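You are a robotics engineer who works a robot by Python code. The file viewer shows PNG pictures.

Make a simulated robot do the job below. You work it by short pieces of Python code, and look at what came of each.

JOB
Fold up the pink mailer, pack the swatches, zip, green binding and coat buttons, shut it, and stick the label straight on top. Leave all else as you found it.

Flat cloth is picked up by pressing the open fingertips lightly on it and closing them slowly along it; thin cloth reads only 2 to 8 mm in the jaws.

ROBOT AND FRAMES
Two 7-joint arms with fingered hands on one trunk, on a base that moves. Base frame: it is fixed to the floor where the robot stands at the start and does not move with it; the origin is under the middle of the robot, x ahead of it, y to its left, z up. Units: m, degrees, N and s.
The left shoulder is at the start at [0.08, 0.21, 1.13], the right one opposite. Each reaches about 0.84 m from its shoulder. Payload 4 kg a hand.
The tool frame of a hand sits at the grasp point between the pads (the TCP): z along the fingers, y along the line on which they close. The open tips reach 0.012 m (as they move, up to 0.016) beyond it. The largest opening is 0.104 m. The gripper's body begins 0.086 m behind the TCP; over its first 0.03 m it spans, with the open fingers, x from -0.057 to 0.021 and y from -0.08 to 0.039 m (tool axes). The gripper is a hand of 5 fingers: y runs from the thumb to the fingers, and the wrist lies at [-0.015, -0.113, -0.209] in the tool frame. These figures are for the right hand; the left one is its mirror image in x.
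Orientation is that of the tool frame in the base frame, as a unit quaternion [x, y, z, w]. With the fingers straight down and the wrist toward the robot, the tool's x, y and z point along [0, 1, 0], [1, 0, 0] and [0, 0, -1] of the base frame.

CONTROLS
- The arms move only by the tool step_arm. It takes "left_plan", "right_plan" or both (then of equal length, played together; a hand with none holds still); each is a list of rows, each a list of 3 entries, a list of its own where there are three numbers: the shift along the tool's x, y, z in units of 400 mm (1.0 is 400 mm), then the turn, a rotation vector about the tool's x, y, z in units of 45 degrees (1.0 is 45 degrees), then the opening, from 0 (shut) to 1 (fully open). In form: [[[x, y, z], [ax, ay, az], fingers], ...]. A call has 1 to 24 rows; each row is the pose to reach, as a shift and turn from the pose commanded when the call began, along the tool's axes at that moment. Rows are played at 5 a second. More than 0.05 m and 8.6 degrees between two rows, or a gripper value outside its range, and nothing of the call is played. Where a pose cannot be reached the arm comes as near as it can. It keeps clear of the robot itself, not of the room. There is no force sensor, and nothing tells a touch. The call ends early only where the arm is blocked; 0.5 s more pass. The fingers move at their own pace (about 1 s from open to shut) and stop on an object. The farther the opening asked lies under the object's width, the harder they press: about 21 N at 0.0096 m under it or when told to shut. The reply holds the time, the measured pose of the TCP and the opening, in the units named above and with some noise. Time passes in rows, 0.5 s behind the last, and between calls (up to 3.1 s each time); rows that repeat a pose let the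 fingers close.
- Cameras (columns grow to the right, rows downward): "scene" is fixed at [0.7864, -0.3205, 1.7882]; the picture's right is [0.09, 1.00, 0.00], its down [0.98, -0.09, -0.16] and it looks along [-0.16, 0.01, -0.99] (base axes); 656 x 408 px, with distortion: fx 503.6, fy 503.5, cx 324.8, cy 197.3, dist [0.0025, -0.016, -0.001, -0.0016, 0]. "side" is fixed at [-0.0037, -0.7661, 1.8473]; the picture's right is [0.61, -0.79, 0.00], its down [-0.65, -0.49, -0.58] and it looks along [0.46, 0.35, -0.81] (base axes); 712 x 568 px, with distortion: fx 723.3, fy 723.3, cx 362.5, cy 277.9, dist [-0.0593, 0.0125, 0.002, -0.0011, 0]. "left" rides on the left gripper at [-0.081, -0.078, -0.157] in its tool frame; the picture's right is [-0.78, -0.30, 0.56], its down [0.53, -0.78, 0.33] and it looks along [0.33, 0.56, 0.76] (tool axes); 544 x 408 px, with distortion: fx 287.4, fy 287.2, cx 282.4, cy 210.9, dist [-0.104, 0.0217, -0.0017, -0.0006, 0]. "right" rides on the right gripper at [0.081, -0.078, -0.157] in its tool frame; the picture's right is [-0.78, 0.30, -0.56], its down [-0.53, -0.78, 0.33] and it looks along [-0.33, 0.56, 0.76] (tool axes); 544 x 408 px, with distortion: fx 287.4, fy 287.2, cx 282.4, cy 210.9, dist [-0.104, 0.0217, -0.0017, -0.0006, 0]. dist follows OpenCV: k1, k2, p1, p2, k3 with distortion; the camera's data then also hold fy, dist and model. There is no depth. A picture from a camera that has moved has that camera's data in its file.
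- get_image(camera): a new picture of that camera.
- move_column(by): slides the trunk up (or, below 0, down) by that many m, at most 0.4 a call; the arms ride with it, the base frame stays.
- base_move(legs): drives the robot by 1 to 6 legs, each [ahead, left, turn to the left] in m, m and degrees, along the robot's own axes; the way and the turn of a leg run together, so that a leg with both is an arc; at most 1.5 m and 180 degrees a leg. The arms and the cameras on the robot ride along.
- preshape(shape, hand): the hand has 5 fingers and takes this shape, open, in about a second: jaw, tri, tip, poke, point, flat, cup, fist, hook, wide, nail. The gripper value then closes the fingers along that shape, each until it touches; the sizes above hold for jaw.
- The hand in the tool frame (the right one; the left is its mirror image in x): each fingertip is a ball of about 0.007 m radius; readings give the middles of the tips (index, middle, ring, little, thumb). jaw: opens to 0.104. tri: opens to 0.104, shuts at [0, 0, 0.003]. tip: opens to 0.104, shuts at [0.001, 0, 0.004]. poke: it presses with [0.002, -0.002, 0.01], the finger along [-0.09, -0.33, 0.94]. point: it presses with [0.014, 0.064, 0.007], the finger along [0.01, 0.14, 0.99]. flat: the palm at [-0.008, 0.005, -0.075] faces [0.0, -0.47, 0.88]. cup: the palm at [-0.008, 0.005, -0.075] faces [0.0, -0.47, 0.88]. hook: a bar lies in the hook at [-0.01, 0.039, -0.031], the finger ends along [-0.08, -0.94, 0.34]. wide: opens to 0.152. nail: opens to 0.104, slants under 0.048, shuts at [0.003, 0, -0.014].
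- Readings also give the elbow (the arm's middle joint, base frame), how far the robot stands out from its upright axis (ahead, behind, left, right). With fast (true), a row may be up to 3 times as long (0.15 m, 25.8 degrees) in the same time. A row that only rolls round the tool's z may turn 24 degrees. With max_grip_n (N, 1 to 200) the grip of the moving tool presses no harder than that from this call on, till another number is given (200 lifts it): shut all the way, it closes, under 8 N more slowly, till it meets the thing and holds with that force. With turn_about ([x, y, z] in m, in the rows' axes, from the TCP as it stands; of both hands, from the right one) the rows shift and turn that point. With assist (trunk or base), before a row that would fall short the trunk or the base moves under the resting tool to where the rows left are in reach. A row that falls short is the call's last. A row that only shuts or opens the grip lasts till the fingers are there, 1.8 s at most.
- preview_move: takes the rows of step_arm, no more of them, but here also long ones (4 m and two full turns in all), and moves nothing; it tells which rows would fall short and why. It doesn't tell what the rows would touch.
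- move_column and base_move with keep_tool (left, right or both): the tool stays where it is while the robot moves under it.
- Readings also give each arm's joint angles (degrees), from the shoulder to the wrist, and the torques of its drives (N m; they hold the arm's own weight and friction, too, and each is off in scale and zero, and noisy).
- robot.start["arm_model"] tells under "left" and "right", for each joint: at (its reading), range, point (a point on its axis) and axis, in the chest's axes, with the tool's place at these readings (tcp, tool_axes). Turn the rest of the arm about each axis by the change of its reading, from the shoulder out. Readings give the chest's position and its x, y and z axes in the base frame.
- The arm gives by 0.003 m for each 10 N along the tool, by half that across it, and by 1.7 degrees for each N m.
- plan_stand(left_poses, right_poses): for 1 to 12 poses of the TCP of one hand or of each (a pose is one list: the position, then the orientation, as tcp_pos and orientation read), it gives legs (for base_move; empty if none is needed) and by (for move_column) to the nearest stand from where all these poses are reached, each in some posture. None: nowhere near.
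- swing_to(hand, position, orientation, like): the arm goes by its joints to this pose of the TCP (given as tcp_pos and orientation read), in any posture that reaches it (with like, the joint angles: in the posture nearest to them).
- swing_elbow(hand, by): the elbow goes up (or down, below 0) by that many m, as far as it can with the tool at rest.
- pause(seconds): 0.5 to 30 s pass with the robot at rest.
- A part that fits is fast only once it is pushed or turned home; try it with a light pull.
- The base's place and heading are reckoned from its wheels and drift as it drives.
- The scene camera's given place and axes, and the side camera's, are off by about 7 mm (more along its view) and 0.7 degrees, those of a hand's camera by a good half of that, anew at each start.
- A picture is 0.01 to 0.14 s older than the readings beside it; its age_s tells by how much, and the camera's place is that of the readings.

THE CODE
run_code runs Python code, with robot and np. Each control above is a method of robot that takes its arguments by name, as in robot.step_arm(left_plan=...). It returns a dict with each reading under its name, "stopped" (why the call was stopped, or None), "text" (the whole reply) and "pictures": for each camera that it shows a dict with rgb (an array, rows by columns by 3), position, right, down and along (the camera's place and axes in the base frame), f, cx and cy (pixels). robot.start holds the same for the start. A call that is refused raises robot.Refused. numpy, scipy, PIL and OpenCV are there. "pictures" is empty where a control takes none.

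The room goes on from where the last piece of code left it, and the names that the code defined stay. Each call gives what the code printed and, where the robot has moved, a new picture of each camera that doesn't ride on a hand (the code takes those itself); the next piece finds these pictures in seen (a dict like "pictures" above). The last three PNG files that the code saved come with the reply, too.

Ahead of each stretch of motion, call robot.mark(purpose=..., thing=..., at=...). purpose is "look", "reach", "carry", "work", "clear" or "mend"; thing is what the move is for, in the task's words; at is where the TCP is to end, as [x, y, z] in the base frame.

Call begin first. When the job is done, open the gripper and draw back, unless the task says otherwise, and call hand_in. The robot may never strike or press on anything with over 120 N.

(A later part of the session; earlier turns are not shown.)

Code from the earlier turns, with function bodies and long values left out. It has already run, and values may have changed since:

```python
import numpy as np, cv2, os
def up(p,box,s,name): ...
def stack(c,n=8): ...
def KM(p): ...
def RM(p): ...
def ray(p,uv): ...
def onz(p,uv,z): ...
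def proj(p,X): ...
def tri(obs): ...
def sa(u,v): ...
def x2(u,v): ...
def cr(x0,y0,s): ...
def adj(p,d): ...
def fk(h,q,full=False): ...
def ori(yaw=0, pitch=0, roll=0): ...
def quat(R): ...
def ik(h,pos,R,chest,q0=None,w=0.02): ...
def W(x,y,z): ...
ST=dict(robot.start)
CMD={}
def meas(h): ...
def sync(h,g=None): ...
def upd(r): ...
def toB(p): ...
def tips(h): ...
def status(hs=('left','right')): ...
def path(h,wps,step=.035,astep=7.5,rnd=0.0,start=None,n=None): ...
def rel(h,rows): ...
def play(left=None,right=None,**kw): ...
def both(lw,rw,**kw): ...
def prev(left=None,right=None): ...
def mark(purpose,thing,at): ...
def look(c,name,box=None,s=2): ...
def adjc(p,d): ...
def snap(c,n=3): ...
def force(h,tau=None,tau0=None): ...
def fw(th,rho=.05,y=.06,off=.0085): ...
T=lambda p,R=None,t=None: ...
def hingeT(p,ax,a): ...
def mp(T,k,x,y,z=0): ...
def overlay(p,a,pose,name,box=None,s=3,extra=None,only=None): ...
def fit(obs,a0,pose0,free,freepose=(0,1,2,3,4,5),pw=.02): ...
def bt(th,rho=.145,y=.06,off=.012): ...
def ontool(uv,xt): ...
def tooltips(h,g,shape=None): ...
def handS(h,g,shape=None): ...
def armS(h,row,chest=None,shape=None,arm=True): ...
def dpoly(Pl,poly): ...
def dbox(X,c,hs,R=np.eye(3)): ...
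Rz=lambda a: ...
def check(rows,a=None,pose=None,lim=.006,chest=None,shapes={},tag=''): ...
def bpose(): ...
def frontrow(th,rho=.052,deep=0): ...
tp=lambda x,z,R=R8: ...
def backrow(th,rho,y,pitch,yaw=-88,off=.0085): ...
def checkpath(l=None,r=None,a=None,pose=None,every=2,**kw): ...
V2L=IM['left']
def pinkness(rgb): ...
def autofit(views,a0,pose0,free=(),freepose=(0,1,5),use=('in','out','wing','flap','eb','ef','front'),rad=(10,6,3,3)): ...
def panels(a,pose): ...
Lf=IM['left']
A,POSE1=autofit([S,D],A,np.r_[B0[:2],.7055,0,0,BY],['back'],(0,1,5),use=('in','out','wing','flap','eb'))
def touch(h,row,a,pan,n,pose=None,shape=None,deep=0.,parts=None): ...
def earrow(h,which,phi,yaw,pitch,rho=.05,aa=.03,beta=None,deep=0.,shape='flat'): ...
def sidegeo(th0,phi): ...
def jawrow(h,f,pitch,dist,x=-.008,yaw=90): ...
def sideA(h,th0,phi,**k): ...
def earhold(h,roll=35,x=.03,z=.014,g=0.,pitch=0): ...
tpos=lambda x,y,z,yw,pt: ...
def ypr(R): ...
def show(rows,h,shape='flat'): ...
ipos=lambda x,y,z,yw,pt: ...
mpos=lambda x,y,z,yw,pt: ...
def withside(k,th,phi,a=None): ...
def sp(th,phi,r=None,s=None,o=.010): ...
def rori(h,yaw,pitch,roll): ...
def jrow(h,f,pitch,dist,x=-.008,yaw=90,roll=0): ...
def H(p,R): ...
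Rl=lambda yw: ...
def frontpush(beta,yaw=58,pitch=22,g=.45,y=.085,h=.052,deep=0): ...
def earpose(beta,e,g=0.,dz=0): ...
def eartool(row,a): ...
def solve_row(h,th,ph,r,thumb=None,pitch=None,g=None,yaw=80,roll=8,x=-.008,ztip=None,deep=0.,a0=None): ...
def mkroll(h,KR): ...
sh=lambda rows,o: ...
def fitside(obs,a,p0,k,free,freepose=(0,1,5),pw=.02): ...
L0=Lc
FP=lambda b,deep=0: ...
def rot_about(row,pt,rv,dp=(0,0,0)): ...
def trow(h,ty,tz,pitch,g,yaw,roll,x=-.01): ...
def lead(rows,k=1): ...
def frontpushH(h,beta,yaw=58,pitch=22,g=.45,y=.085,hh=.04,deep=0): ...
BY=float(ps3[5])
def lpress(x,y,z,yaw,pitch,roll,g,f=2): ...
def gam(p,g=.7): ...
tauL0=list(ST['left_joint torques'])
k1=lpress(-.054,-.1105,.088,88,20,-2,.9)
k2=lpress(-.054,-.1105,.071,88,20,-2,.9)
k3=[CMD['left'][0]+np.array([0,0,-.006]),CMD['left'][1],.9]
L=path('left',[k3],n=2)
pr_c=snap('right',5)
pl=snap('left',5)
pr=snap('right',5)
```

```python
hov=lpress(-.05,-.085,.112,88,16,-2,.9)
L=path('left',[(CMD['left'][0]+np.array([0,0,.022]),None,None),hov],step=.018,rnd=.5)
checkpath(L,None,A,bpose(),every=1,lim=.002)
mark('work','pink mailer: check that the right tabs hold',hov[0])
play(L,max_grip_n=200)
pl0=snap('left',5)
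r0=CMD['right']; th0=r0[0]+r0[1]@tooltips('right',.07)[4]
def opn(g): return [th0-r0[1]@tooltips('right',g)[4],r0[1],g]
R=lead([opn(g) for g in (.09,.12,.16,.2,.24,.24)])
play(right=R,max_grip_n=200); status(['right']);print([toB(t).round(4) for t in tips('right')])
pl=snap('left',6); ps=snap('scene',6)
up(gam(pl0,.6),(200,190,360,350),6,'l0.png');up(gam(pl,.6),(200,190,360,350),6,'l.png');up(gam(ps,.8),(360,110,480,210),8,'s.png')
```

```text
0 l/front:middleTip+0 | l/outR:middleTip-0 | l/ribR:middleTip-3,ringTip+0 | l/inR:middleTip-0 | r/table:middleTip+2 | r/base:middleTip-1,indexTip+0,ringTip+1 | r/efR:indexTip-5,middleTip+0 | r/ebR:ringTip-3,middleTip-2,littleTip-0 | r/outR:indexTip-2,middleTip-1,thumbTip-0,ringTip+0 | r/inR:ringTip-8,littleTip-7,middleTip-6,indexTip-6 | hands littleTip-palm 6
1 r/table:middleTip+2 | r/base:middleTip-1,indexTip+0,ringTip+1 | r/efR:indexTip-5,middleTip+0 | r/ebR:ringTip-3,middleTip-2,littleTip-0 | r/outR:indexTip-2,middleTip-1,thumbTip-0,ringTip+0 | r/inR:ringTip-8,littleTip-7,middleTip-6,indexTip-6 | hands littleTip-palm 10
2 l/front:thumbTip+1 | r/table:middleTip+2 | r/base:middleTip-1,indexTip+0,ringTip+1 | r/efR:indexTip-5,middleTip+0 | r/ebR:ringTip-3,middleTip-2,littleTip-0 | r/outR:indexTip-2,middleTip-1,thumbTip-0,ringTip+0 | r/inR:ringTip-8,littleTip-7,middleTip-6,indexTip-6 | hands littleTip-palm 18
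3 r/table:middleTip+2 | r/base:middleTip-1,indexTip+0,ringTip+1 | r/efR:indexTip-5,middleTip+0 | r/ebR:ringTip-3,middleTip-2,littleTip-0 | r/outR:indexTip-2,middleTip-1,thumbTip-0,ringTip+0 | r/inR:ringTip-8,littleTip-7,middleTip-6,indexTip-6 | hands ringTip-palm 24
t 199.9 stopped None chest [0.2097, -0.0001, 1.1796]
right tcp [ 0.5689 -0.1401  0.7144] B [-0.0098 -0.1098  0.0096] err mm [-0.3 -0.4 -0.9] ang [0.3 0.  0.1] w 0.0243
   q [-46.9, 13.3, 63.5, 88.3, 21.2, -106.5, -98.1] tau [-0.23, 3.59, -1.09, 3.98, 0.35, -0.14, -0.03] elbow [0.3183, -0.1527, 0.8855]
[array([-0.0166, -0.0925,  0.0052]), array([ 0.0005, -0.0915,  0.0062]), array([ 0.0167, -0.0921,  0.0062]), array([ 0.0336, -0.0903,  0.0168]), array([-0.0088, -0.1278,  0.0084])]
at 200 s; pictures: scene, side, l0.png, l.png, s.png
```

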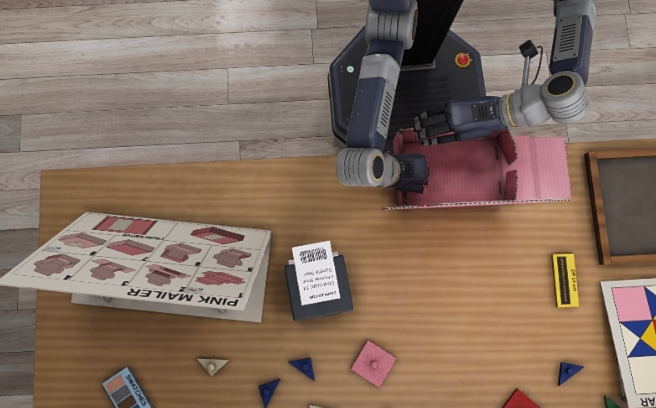

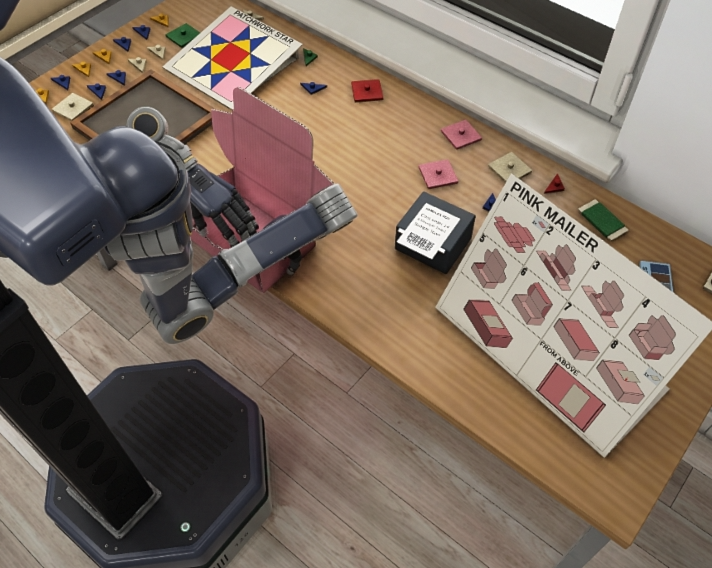

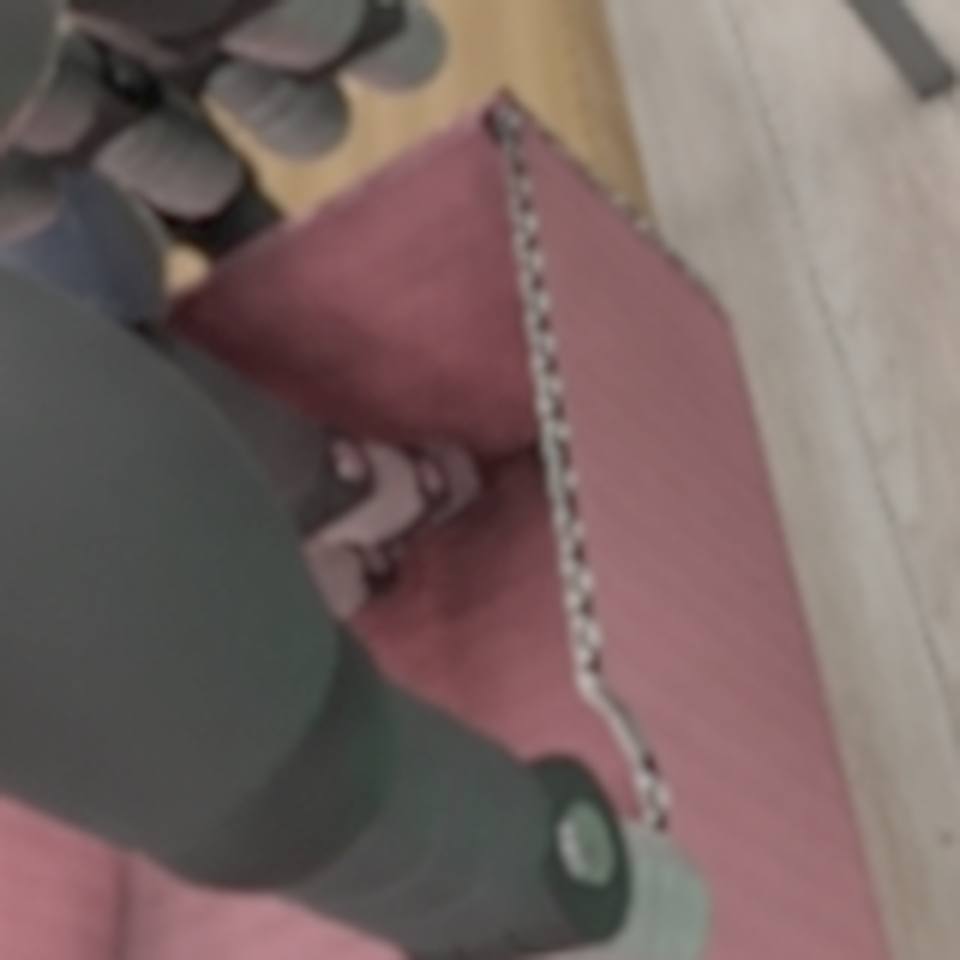

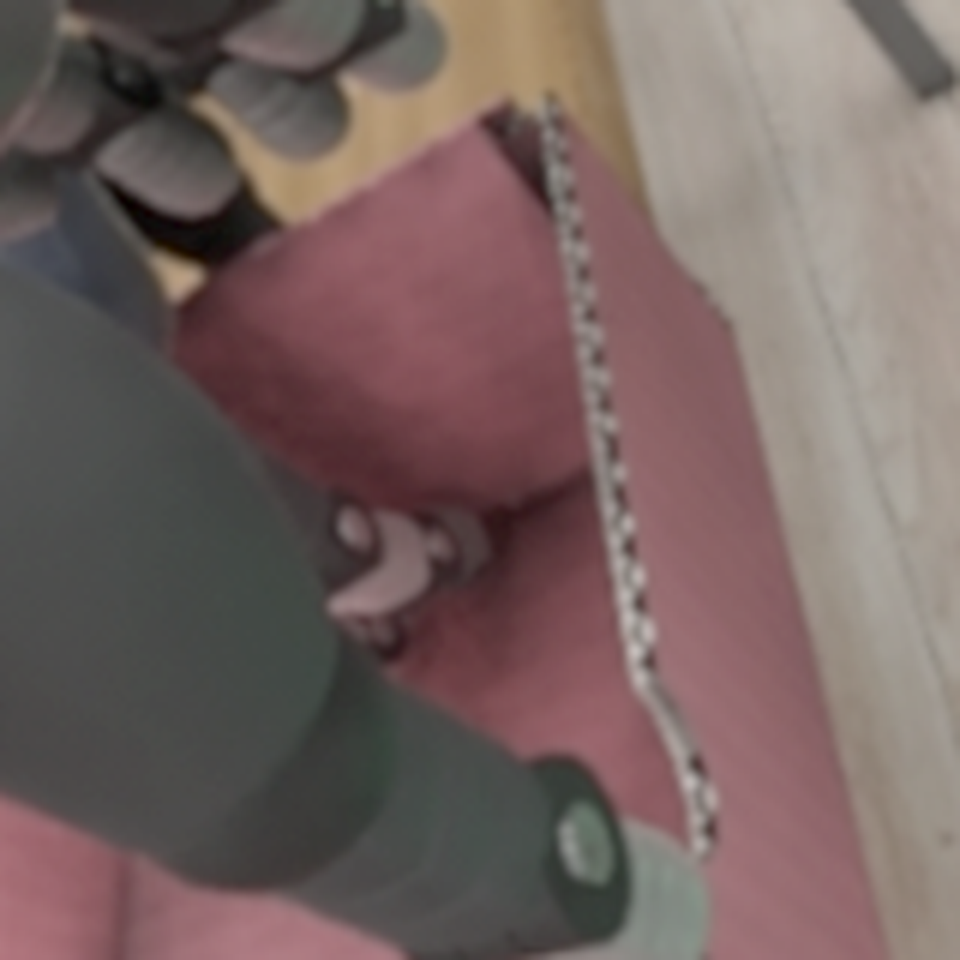

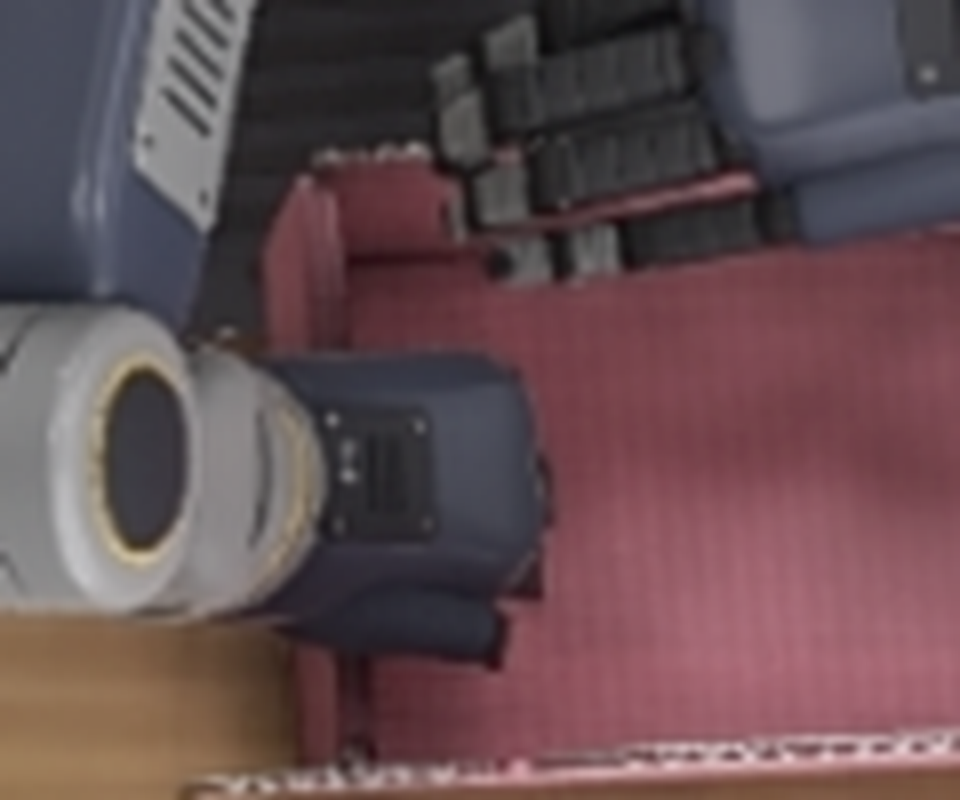

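```python
pl=snap('left',8); pr=snap('right',8); ps=snap('scene',6); pd=snap('side',6)
a=dict(A);a.update(front=84,back=83,outR=90,ribR=75,inR=92)
overlay(gam(pl,.65),a,bpose(),'l.png',(130,170,390,408),4)
overlay(gam(pr,.7),a,bpose(),'r.png',(160,0,544,340),3)
overlay(ps,a,bpose(),'s.png',(360,110,590,230),5)
```

```text
at 200 s; pictures: l.png, r.png, s.png
```

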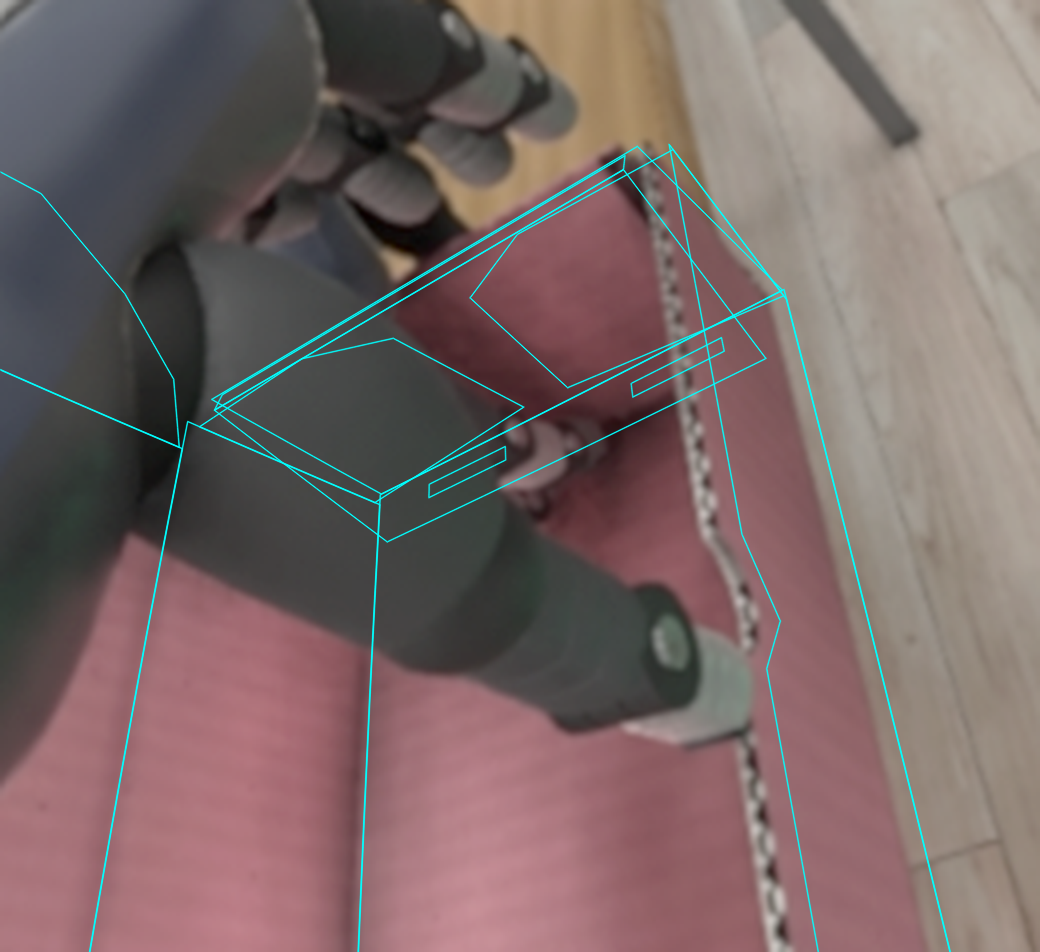

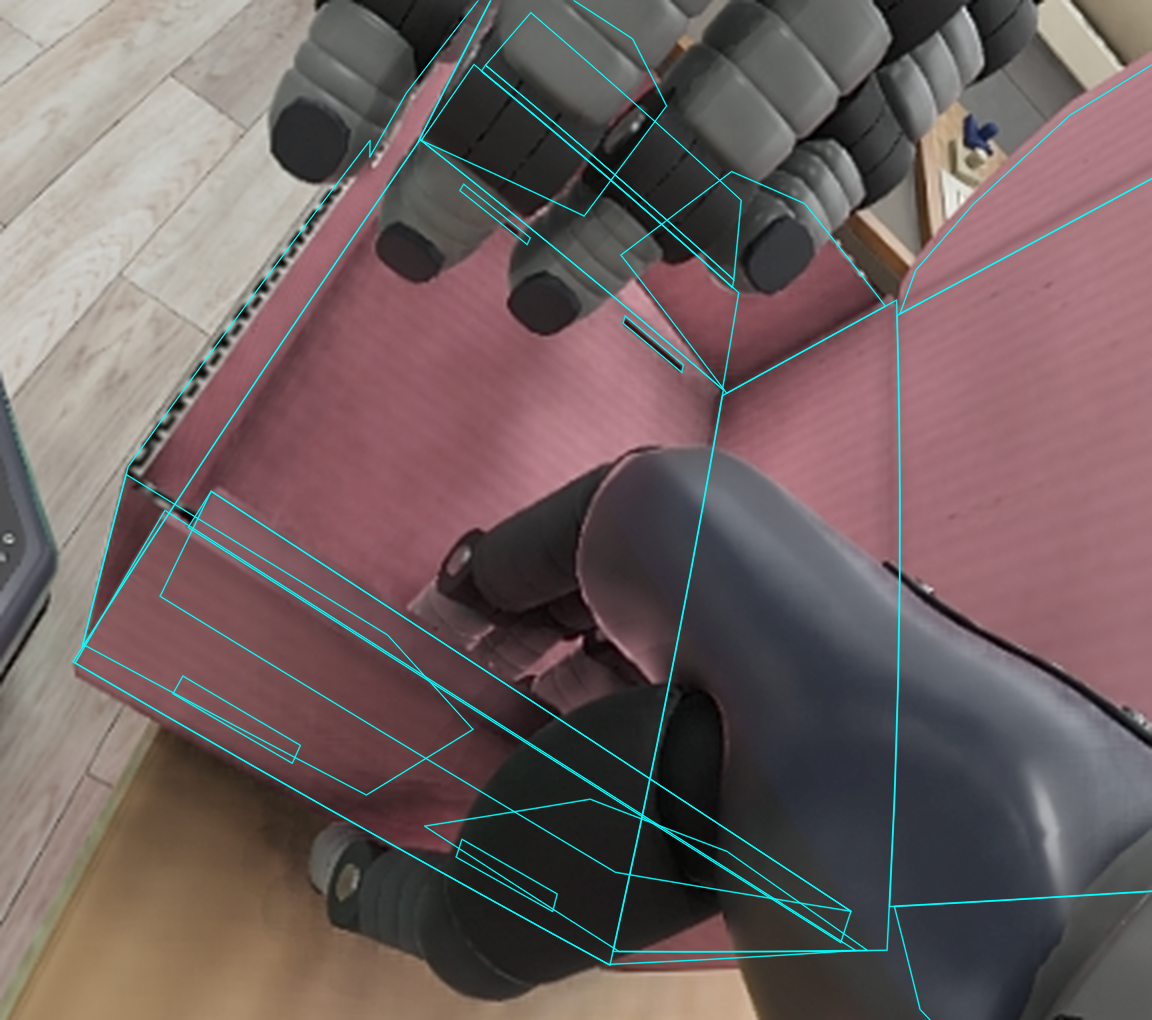

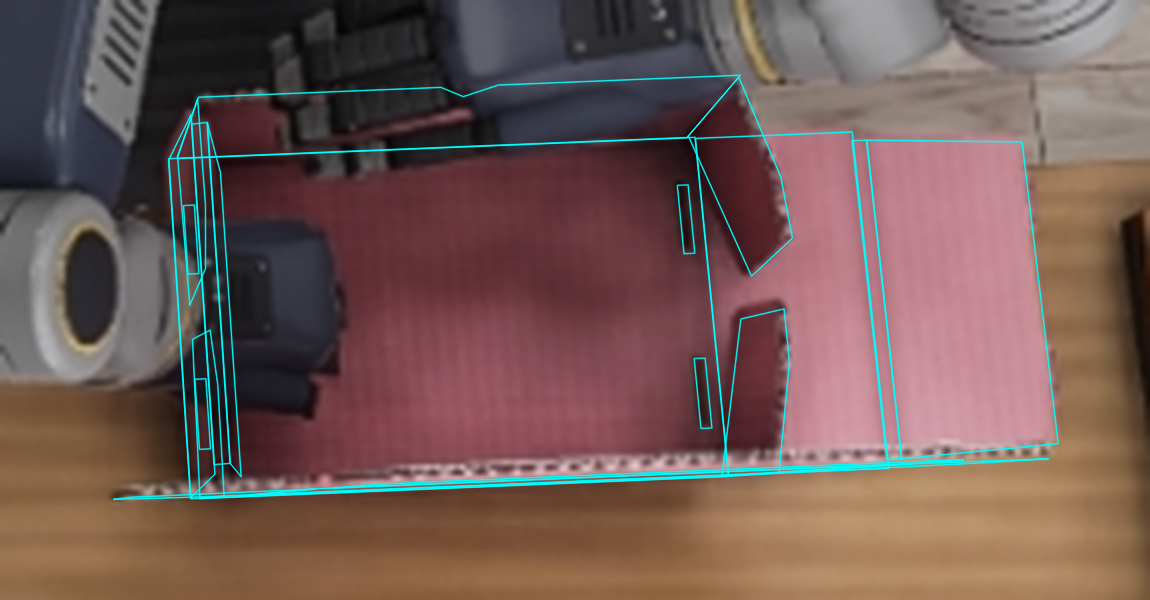

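```python
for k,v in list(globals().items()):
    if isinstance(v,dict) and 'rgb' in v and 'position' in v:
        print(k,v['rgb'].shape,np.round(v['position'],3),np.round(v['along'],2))
import os,glob
print(sorted(glob.glob('*.png')))
```

```text
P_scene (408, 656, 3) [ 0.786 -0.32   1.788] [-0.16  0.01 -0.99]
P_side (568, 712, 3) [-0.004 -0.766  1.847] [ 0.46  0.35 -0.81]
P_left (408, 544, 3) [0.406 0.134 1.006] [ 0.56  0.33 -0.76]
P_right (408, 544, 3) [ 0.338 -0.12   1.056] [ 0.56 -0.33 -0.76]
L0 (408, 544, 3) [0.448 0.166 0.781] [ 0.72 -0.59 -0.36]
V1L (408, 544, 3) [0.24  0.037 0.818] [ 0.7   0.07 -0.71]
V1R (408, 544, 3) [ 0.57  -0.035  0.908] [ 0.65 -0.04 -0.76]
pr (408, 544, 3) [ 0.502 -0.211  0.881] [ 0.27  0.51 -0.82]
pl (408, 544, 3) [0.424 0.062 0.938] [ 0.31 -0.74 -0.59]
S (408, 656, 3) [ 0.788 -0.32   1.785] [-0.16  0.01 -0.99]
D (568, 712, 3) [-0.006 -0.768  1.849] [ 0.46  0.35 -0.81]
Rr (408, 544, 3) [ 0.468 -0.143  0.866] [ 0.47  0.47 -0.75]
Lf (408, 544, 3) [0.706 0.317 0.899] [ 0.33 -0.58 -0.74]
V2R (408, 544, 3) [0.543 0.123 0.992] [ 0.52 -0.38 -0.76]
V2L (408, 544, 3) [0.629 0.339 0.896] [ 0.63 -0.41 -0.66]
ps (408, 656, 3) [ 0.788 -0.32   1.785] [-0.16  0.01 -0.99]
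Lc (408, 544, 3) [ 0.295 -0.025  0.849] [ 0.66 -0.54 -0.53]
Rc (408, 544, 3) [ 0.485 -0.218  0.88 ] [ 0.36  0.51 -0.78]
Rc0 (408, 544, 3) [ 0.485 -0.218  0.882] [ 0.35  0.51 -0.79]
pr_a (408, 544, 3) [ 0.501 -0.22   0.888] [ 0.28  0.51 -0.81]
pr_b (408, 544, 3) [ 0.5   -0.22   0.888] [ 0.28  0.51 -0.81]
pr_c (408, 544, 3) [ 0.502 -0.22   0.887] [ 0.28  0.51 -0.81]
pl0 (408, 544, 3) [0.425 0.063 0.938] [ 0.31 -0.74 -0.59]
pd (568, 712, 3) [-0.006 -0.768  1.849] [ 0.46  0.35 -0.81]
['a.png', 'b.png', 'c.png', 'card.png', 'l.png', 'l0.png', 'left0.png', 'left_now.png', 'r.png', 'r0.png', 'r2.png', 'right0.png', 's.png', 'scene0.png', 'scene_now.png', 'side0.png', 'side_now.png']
at 200 s; pictures: none, as the robot has not moved
```

```python
up(gam(Lf,.9),(0,0,544,408),2,'a.png');up(gam(V2L,.9),(0,0,544,408),2,'b.png');up(gam(L0,.9),(0,0,544,408),2,'c.png')
```

```text
at 200 s; pictures: a.png, b.png, c.png
```

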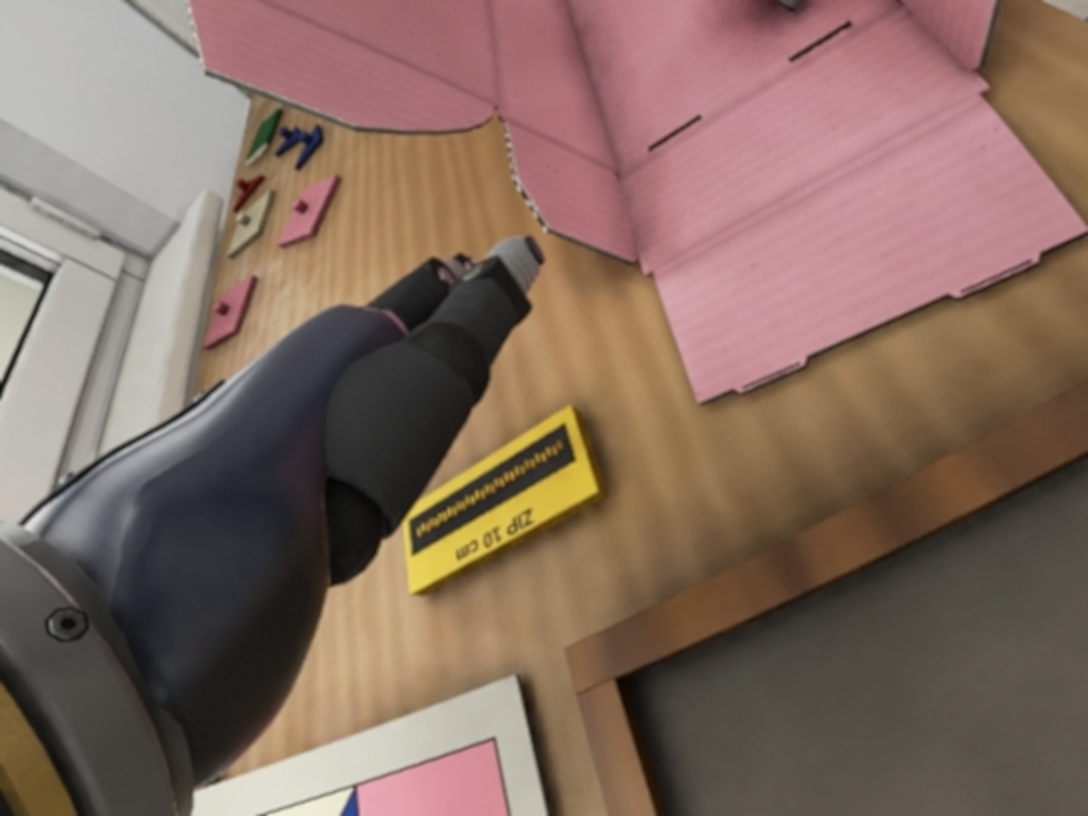

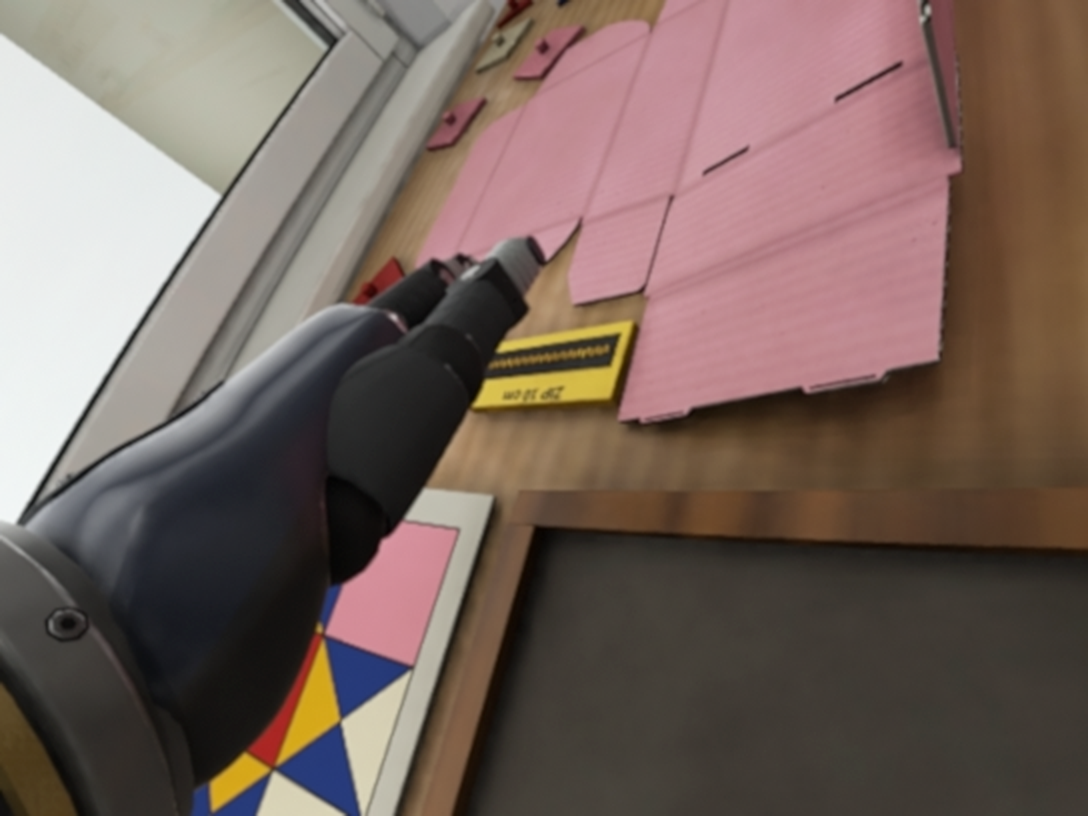

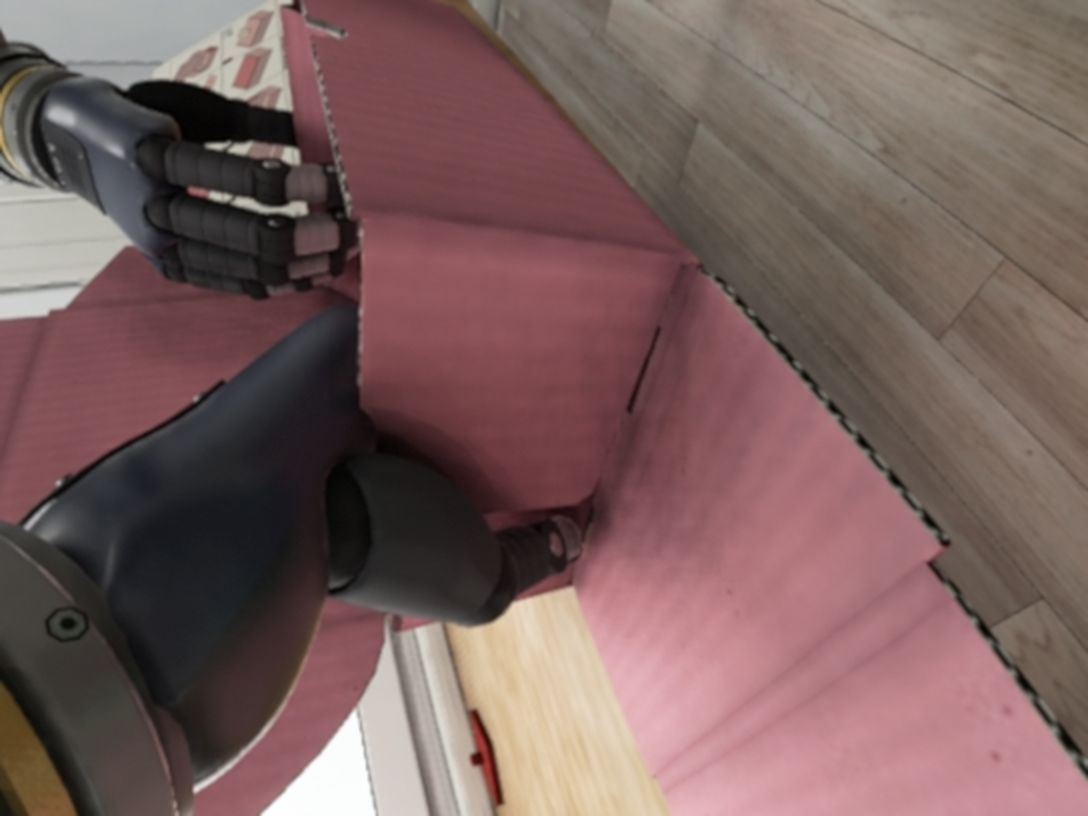

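```python
up(Lf,(440,105,544,165),10,'a.png');up(Lf,(340,165,420,215),12,'b.png');up(Lf,(310,0,440,90),8,'c.png')
```

```text
at 200 s; pictures: a.png, b.png, c.png
```

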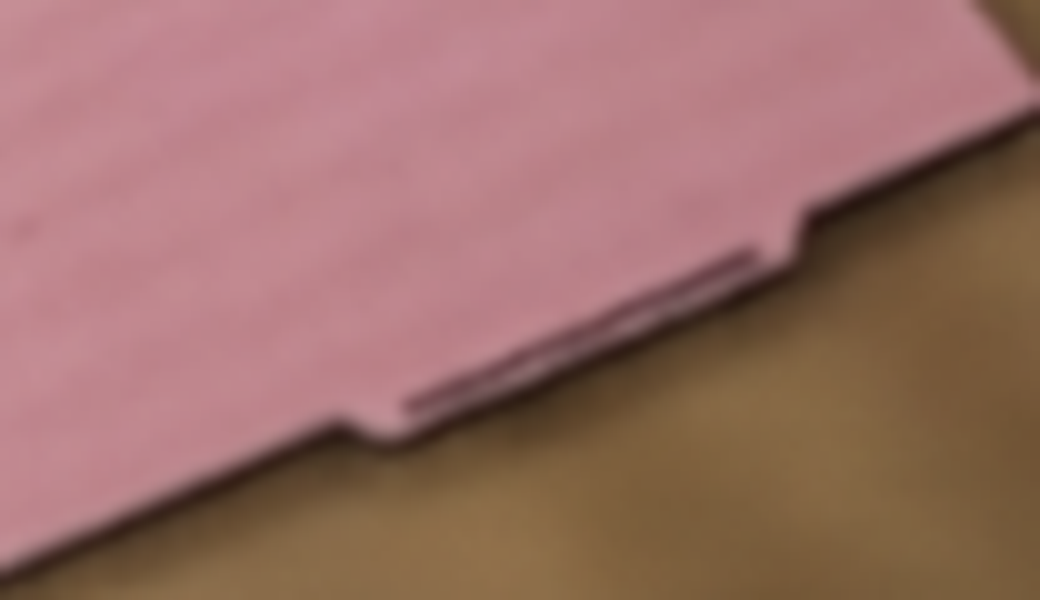

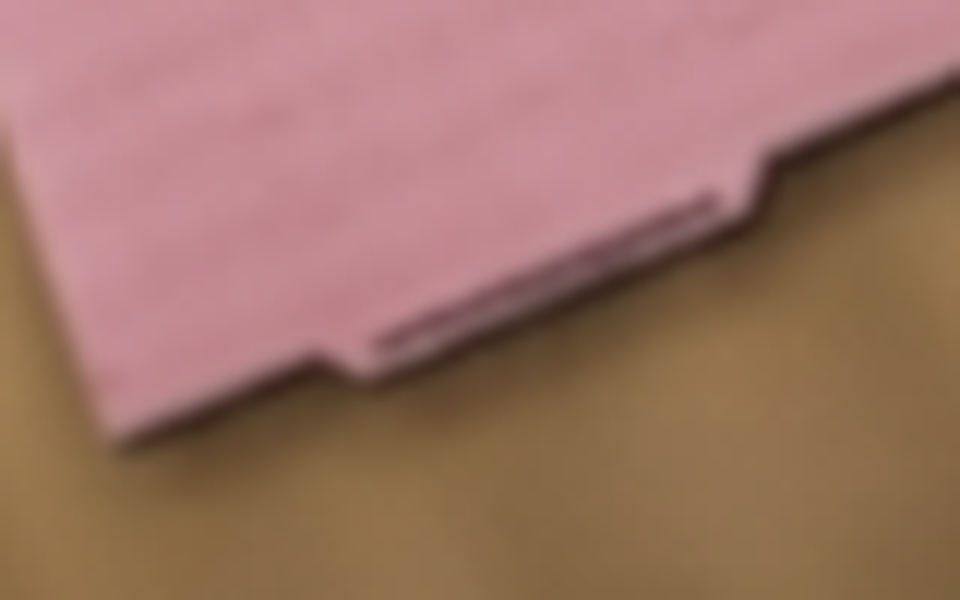

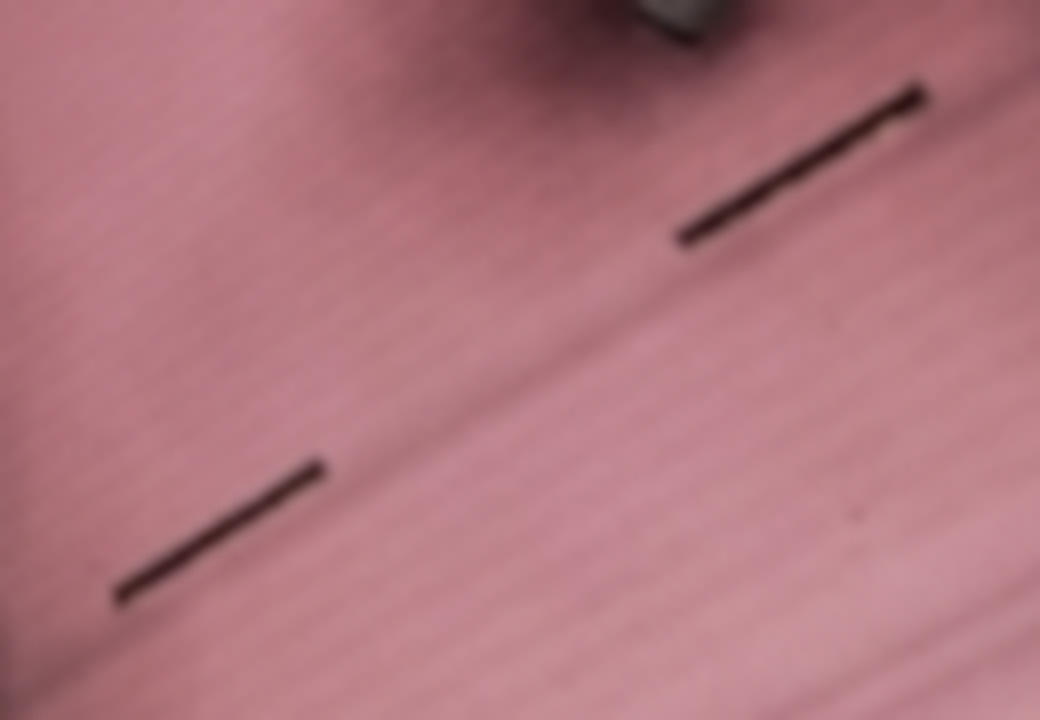

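```python
print(ST['right_fingertips'])
r0=CMD['right']; th1=r0[0]+r0[1]@tooltips('right',r0[2])[4]+Rz(BY)@np.array([.005,.0005,.005])
def opn(g): return [th1-r0[1]@tooltips('right',g)[4],r0[1],g]
k1=lpress(-.049,-.110,.089,88,20,-2,.9); k2=lpress(-.049,-.110,.072,88,20,-2,.9)
a=dict(A);a.update(front=84,back=84,outR=90,ribR=75,inR=92)
for g in (.24,.06): check({'left':k2,'right':opn(g)},a,bpose(),lim=.003)
L=path('left',[(k1[0]+Rz(BY)@np.array([-.003,.002,.008]),k1[1],.9),k1],step=.014)+path('left',[k2],start=k1,step=.006)
checkpath(L,[opn(.24)],a,bpose(),lim=.002,every=1)
```

```text
[[0.006, 0.0176, 0.0042], [-0.011, 0.0181, 0.0016], [-0.0271, 0.017, 0.0003], [-0.0431, 0.0178, -0.0118], [-0.0006, -0.018, 0.002]]
 l/front:thumb-10,thumbTip-8,indexTip-6 | l/efR:middleTip-5,indexTip-4,ringTip-2 | l/outR:middleTip-1,ringTip+0,indexTip+2 | l/ribR:ringTip-7,middleTip-4,middle+2 | l/inR:ringTip-8,middleTip-6 | r/base:middleTip+3 | r/outR:thumbTip+3 | r/inR:middleTip-3,indexTip-3,ringTip-1 | hands little-palm 4
 l/front:thumb-10,thumbTip-8,indexTip-6 | l/efR:middleTip-5,indexTip-4,ringTip-2 | l/outR:middleTip-1,ringTip+0,indexTip+2 | l/ribR:ringTip-7,middleTip-4,middle+2 | l/inR:ringTip-8,middleTip-6 | r/efR:indexTip-2 | r/ebR:middleTip-2,ringTip-0,littleTip+2 | r/outR:indexTip+2,middleTip+2,thumbTip+3 | r/inR:index-8,middle-7,ring-6,little-5 | hands little-palm 4
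0 l/front:thumbTip-3 | r/inR:middleTip-3,indexTip-3,ringTip-1 | hands littleTip-palm 18
1 l/front:thumbTip-7 | r/inR:middleTip-3,indexTip-3,ringTip-1 | hands littleTip-palm 13
2 l/front:thumbTip-7,thumb-6 | r/inR:middleTip-3,indexTip-3,ringTip-1 | hands littleTip-palm 8
3 l/front:thumb-8,thumbTip-8 | l/ribR:middleTip-1 | l/inR:middleTip+0 | r/inR:middleTip-3,indexTip-3,ringTip-1 | hands little-palm 7
4 l/front:thumb-9,thumbTip-8,indexTip-1 | l/efR:middleTip-1,indexTip+1 | l/outR:middleTip+0 | l/ribR:middleTip-7,ringTip-3 | l/inR:middleTip-5,ringTip-2 | r/inR:middleTip-3,indexTip-3,ringTip-1 | hands little-palm 5
5 l/front:thumb-10,thumbTip-8,indexTip-6 | l/efR:middleTip-5,indexTip-4,ringTip-2 | l/outR:middleTip-1,ringTip+0,indexTip+2 | l/ribR:ringTip-7,middleTip-4 | l/inR:ringTip-8,middleTip-6 | r/inR:middleTip-3,indexTip-3,ringTip-1 | hands little-palm 4
at 200 s; pictures: none, as the robot has not moved
```

```python
print([toB(t).round(4) for t in tips('left')])
for yw in (80,77):
    k1=lpress(-.049,-.109,.089,yw,20,-2,.9); k2=lpress(-.049,-.109,.072,yw,20,-2,.9)
    print(yw,[toB(t).round(4) for t in k2[0]+tooltips('left',.9)@k2[1].T])
    L=path('left',[(k1[0]+Rz(BY)@np.array([-.004,.012,.020]),k1[1],.9),k1],step=.014)+path('left',[k2],start=k1,step=.006)
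    checkpath(L,[opn(.24)],a,bpose(),lim=.002,every=1)
```

```text
[array([-0.0858, -0.0868,  0.11  ]), array([-0.0693, -0.0862,  0.1102]), array([-0.0526, -0.0845,  0.1125]), array([-0.0364, -0.0794,  0.1286]), array([-0.0849,  0.0166,  0.0798])]
80 [array([-0.0825, -0.115 ,  0.0699]), array([-0.0657, -0.1124,  0.0685]), array([-0.049, -0.109,  0.072]), array([-0.0352, -0.0979,  0.0879]), array([-0.0956, -0.0131,  0.0341])]
0 r/inR:middleTip-3,indexTip-3,ringTip-1 | hands littleTip-palm 23
1 r/inR:middleTip-3,indexTip-3,ringTip-1 | hands littleTip-palm 22
2 r/inR:middleTip-3,indexTip-3,ringTip-1 | hands littleTip-palm 15
3 r/inR:middleTip-3,indexTip-3,ringTip-1 | hands littleTip-palm 10
4 l/ribR:middleTip-1 | l/inR:middleTip+0 | r/inR:middleTip-3,indexTip-3,ringTip-1 | hands littleTip-palm 8
5 l/front:indexTip-1 | l/efR:middleTip-1,indexTip+1 | l/outR:middleTip-1,indexTip+1 | l/ribR:middleTip-7,ringTip-3 | l/inR:middleTip-4,ringTip-2 | r/inR:middleTip-3,indexTip-3,ringTip-1 | hands little-palm 7
6 l/front:indexTip-5 | l/efR:middleTip-6,indexTip-5,ringTip-1 | l/outR:middleTip-2,indexTip-1,ringTip+1 | l/ribR:ringTip-6,middleTip-5 | l/inR:ringTip-8,middleTip-5 | r/inR:middleTip-3,indexTip-3,ringTip-1 | hands little-palm 6
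77 [array([-0.0821, -0.1167,  0.0699]), array([-0.0655, -0.1132,  0.0685]), array([-0.049, -0.109,  0.072]), array([-0.0358, -0.0972,  0.0879]), array([-0.1005, -0.0156,  0.0343])]
0 r/inR:middleTip-3,indexTip-3,ringTip-1 | hands littleTip-palm 23
1 r/inR:middleTip-3,indexTip-3,ringTip-1 | hands littleTip-palm 23
2 r/inR:middleTip-3,indexTip-3,ringTip-1 | hands littleTip-palm 16
3 r/inR:middleTip-3,indexTip-3,ringTip-1 | hands littleTip-palm 10
4 l/ribR:middleTip-1 | l/inR:middleTip+1 | r/inR:middleTip-3,indexTip-3,ringTip-1 | hands littleTip-palm 9
5 l/front:indexTip-0 | l/efR:middleTip-1,indexTip+1 | l/outR:middleTip-2,indexTip+0 | l/ribR:middleTip-6,ringTip-3 | l/inR:middleTip-4,ringTip-2 | r/inR:middleTip-3,indexTip-3,ringTip-1 | hands little-palm 8
6 l/front:indexTip-4 | l/efR:middleTip-7,indexTip-5,ringTip-1 | l/outR:middleTip-3,indexTip-2,ringTip+1 | l/ribR:ringTip-6,middleTip-5 | l/inR:ringTip-8,middleTip-4 | r/inR:middleTip-3,indexTip-3,ringTip-1 | hands little-palm 7
at 200 s; pictures: none, as the robot has not moved
```

```python
k1=lpress(-.049,-.108,.089,80,20,-2,.9); k2=lpress(-.049,-.108,.073,80,20,-2,.9)
L=path('left',[(k1[0]+Rz(BY)@np.array([-.004,.012,.020]),k1[1],.9),k1],step=.016,rnd=.4)+path('left',[k2],start=k1,step=.006)
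mark('mend','pink mailer: press the right inner wall down into its slots',k2[0])
tauL0=list(ST['left_joint torques'])
play(L,path('right',[opn(.24)],n=2))
def rep():
    print('t',ST['t'],'F',force('left',tau0=tauL0).round(1),'w',ST['right_grip_width'],'\n L',[toB(t).round(4) for t in tips('left')[1:3]],'\n R',[toB(t).round(4) for t in tips('right')[[0,1,2,4]]])
rep(); pr1=snap('right',4)
play(right=lead([opn(g) for g in (.21,.18,.15,.12,.09,.09)]));rep(); pr2=snap('right',4)
up(gam(pr1,.7),(170,100,370,290),5,'r0.png');up(gam(pr2,.7),(170,100,370,290),5,'r.png')
```

```text
t 201.6 F [ 2.8 -2.6  8.1] w 0.0245 
 L [array([-0.0658, -0.118 ,  0.0795]), array([-0.0501, -0.1099,  0.0795])] 
 R [array([-0.0106, -0.0903,  0.0085]), array([ 0.0057, -0.0894,  0.0078]), array([ 0.0229, -0.0887,  0.0094]), array([-0.004 , -0.1313,  0.0112])]
t 204.3 F [ 0.9 -2.2 10.2] w 0.0106 
 L [array([-0.0675, -0.1143,  0.0768]), array([-0.0516, -0.11  ,  0.0805])] 
 R [array([-0.0106, -0.1074,  0.0095]), array([ 0.0072, -0.1058,  0.0099]), array([ 0.0226, -0.1058,  0.0113]), array([-0.0037, -0.1264,  0.0122])]
at 204 s; pictures: scene, side, r0.png, r.png
```

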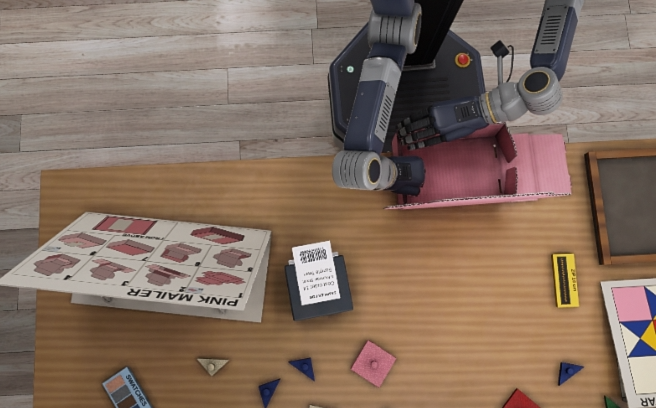

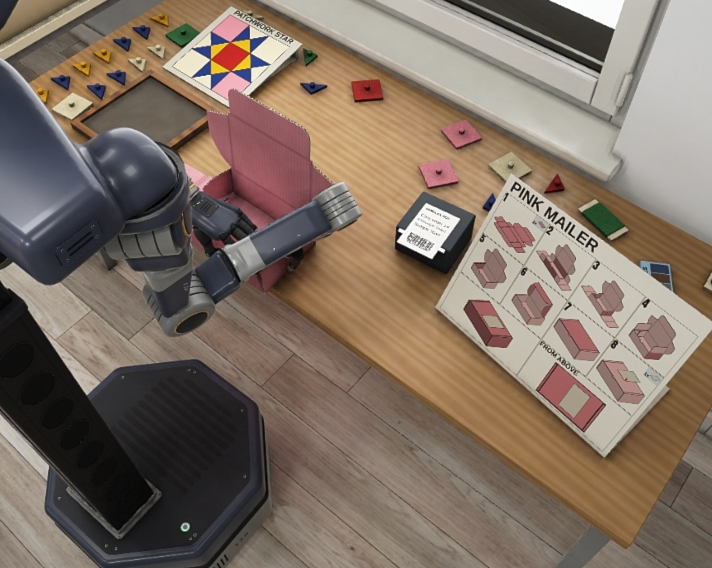

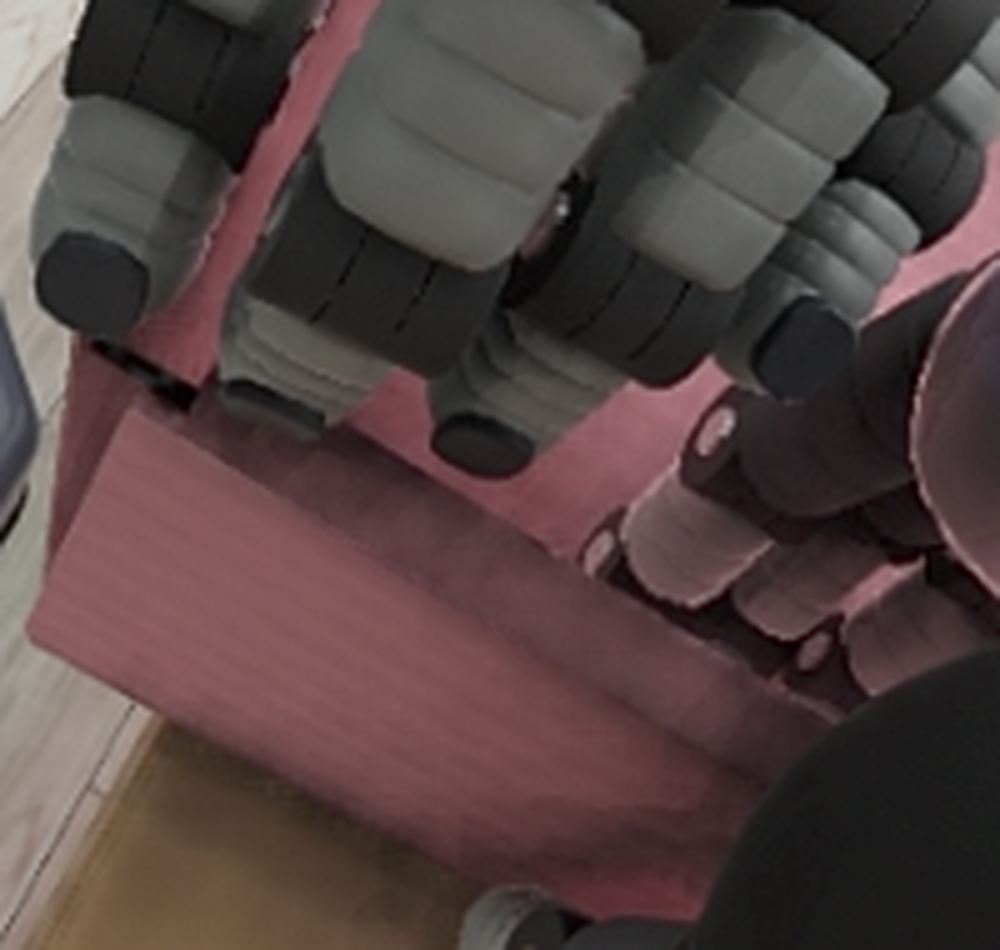

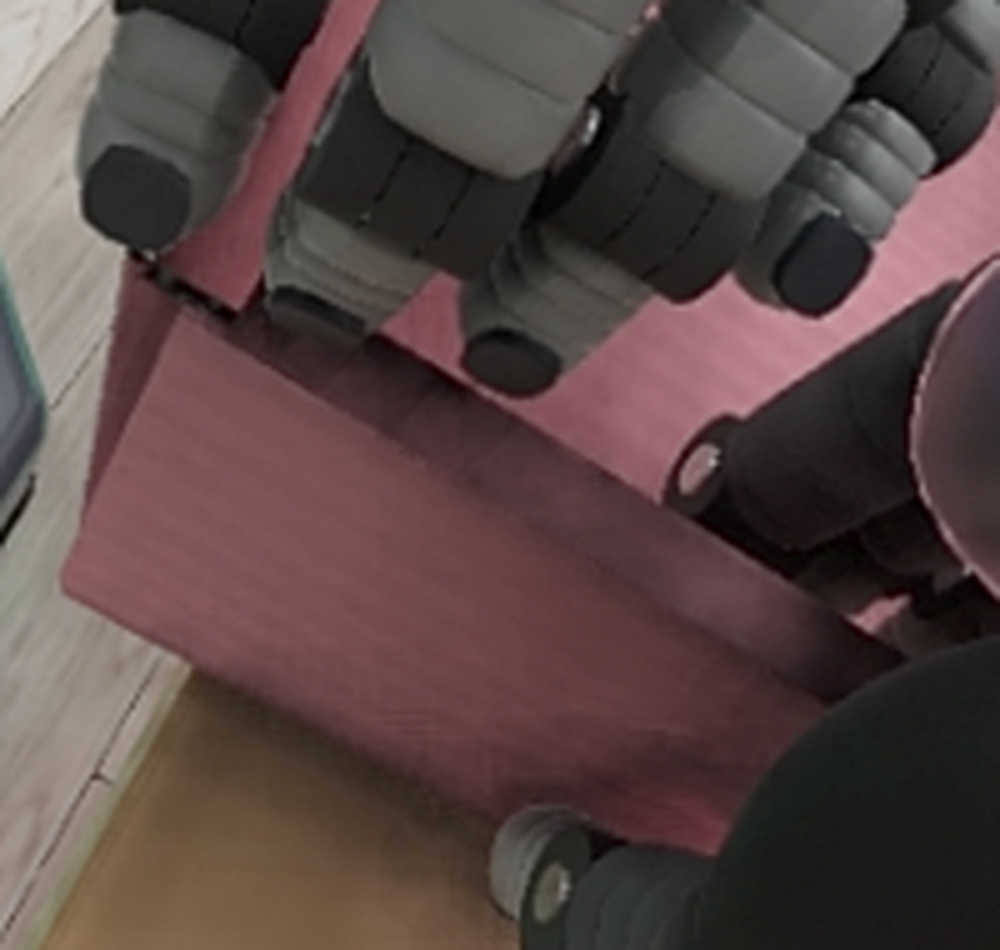

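```python
print(ST['text']); print([k for k in ST])
pl=snap('left',8); up(gam(pl,.6),(160,160,400,408),4,'l.png')
pd=snap('side',6); up(gam(pd,.7),(180,170,340,310),6,'a.png')
```

```text
t: 204.3
left_tcp_pos: [0.4934, -0.092, 0.7663]
left_orientation: [0.98, 0.064, -0.003, 0.187]
left_grip_width: 0.0938
left_shape: jaw
left_fingertips: [[-0.0061, 0.054, 0.0039], [0.0108, 0.0539, 0.0044], [0.0271, 0.054, 0.0], [0.0428, 0.0543, -0.0173], [0.0004, -0.0552, 0.0032]]
left_joint angles: [8.8, -11.1, -33.0, 101.4, 47.9, -66.3, -69.5]
left_joint torques: [0.38, 0.96, 0.44, 2.04, -1.21, 0.08, 0.05]
left_elbow: [0.2111, 0.2068, 0.8855]
right_tcp_pos: [0.575, -0.1487, 0.7184]
right_orientation: [0.009, 0.999, -0.023, -0.046]
right_grip_width: 0.0106
right_shape: jaw
right_fingertips: [[0.0066, 0.0111, 0.0042], [-0.0111, 0.0121, 0.0021], [-0.0263, 0.0115, -0.0006], [-0.0421, 0.011, -0.0119], [0.0005, -0.0083, 0.0018]]
right_joint angles: [-43.5, 15.2, 62.6, 87.6, 19.1, -108.2, -100.0]
right_joint torques: [0.66, 4.44, -0.91, 5.58, 0.51, -0.71, 0.1]
right_elbow: [0.3295, -0.1489, 0.8856]
right joints allow a turn about the tool's z of: [130.0, -10.0]
trunk travel left (down, up): [-0.554, 0.286]
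robot x, y, heading: [0.2085, -0.0016, -0.2]
stands out: [0.443, 0.27, 0.284, 0.306]
chest position: [0.2102, -0.0008, 1.1788]
chest axes: [[1.0, -0.001, -0.0008], [0.001, 1.0, -0.0003], [0.0008, 0.0003, 1.0]]
['stopped', 'text', 't', 'left_tcp_pos', 'left_orientation', 'left_grip_width', 'left_shape', 'left_fingertips', 'left_joint angles', 'left_joint torques', 'left_elbow', 'right_tcp_pos', 'right_orientation', 'right_grip_width', 'right_shape', 'right_fingertips', 'right_joint angles', 'right_joint torques', 'right_elbow', 'trunk travel left (down, up)', 'robot x, y, heading', 'stands out', 'chest position', 'chest axes', 'pictures', 'arm_model', "left joints allow a turn about the tool's z of", "right joints allow a turn about the tool's z of"]
at 204 s; pictures: l.png, a.png
```

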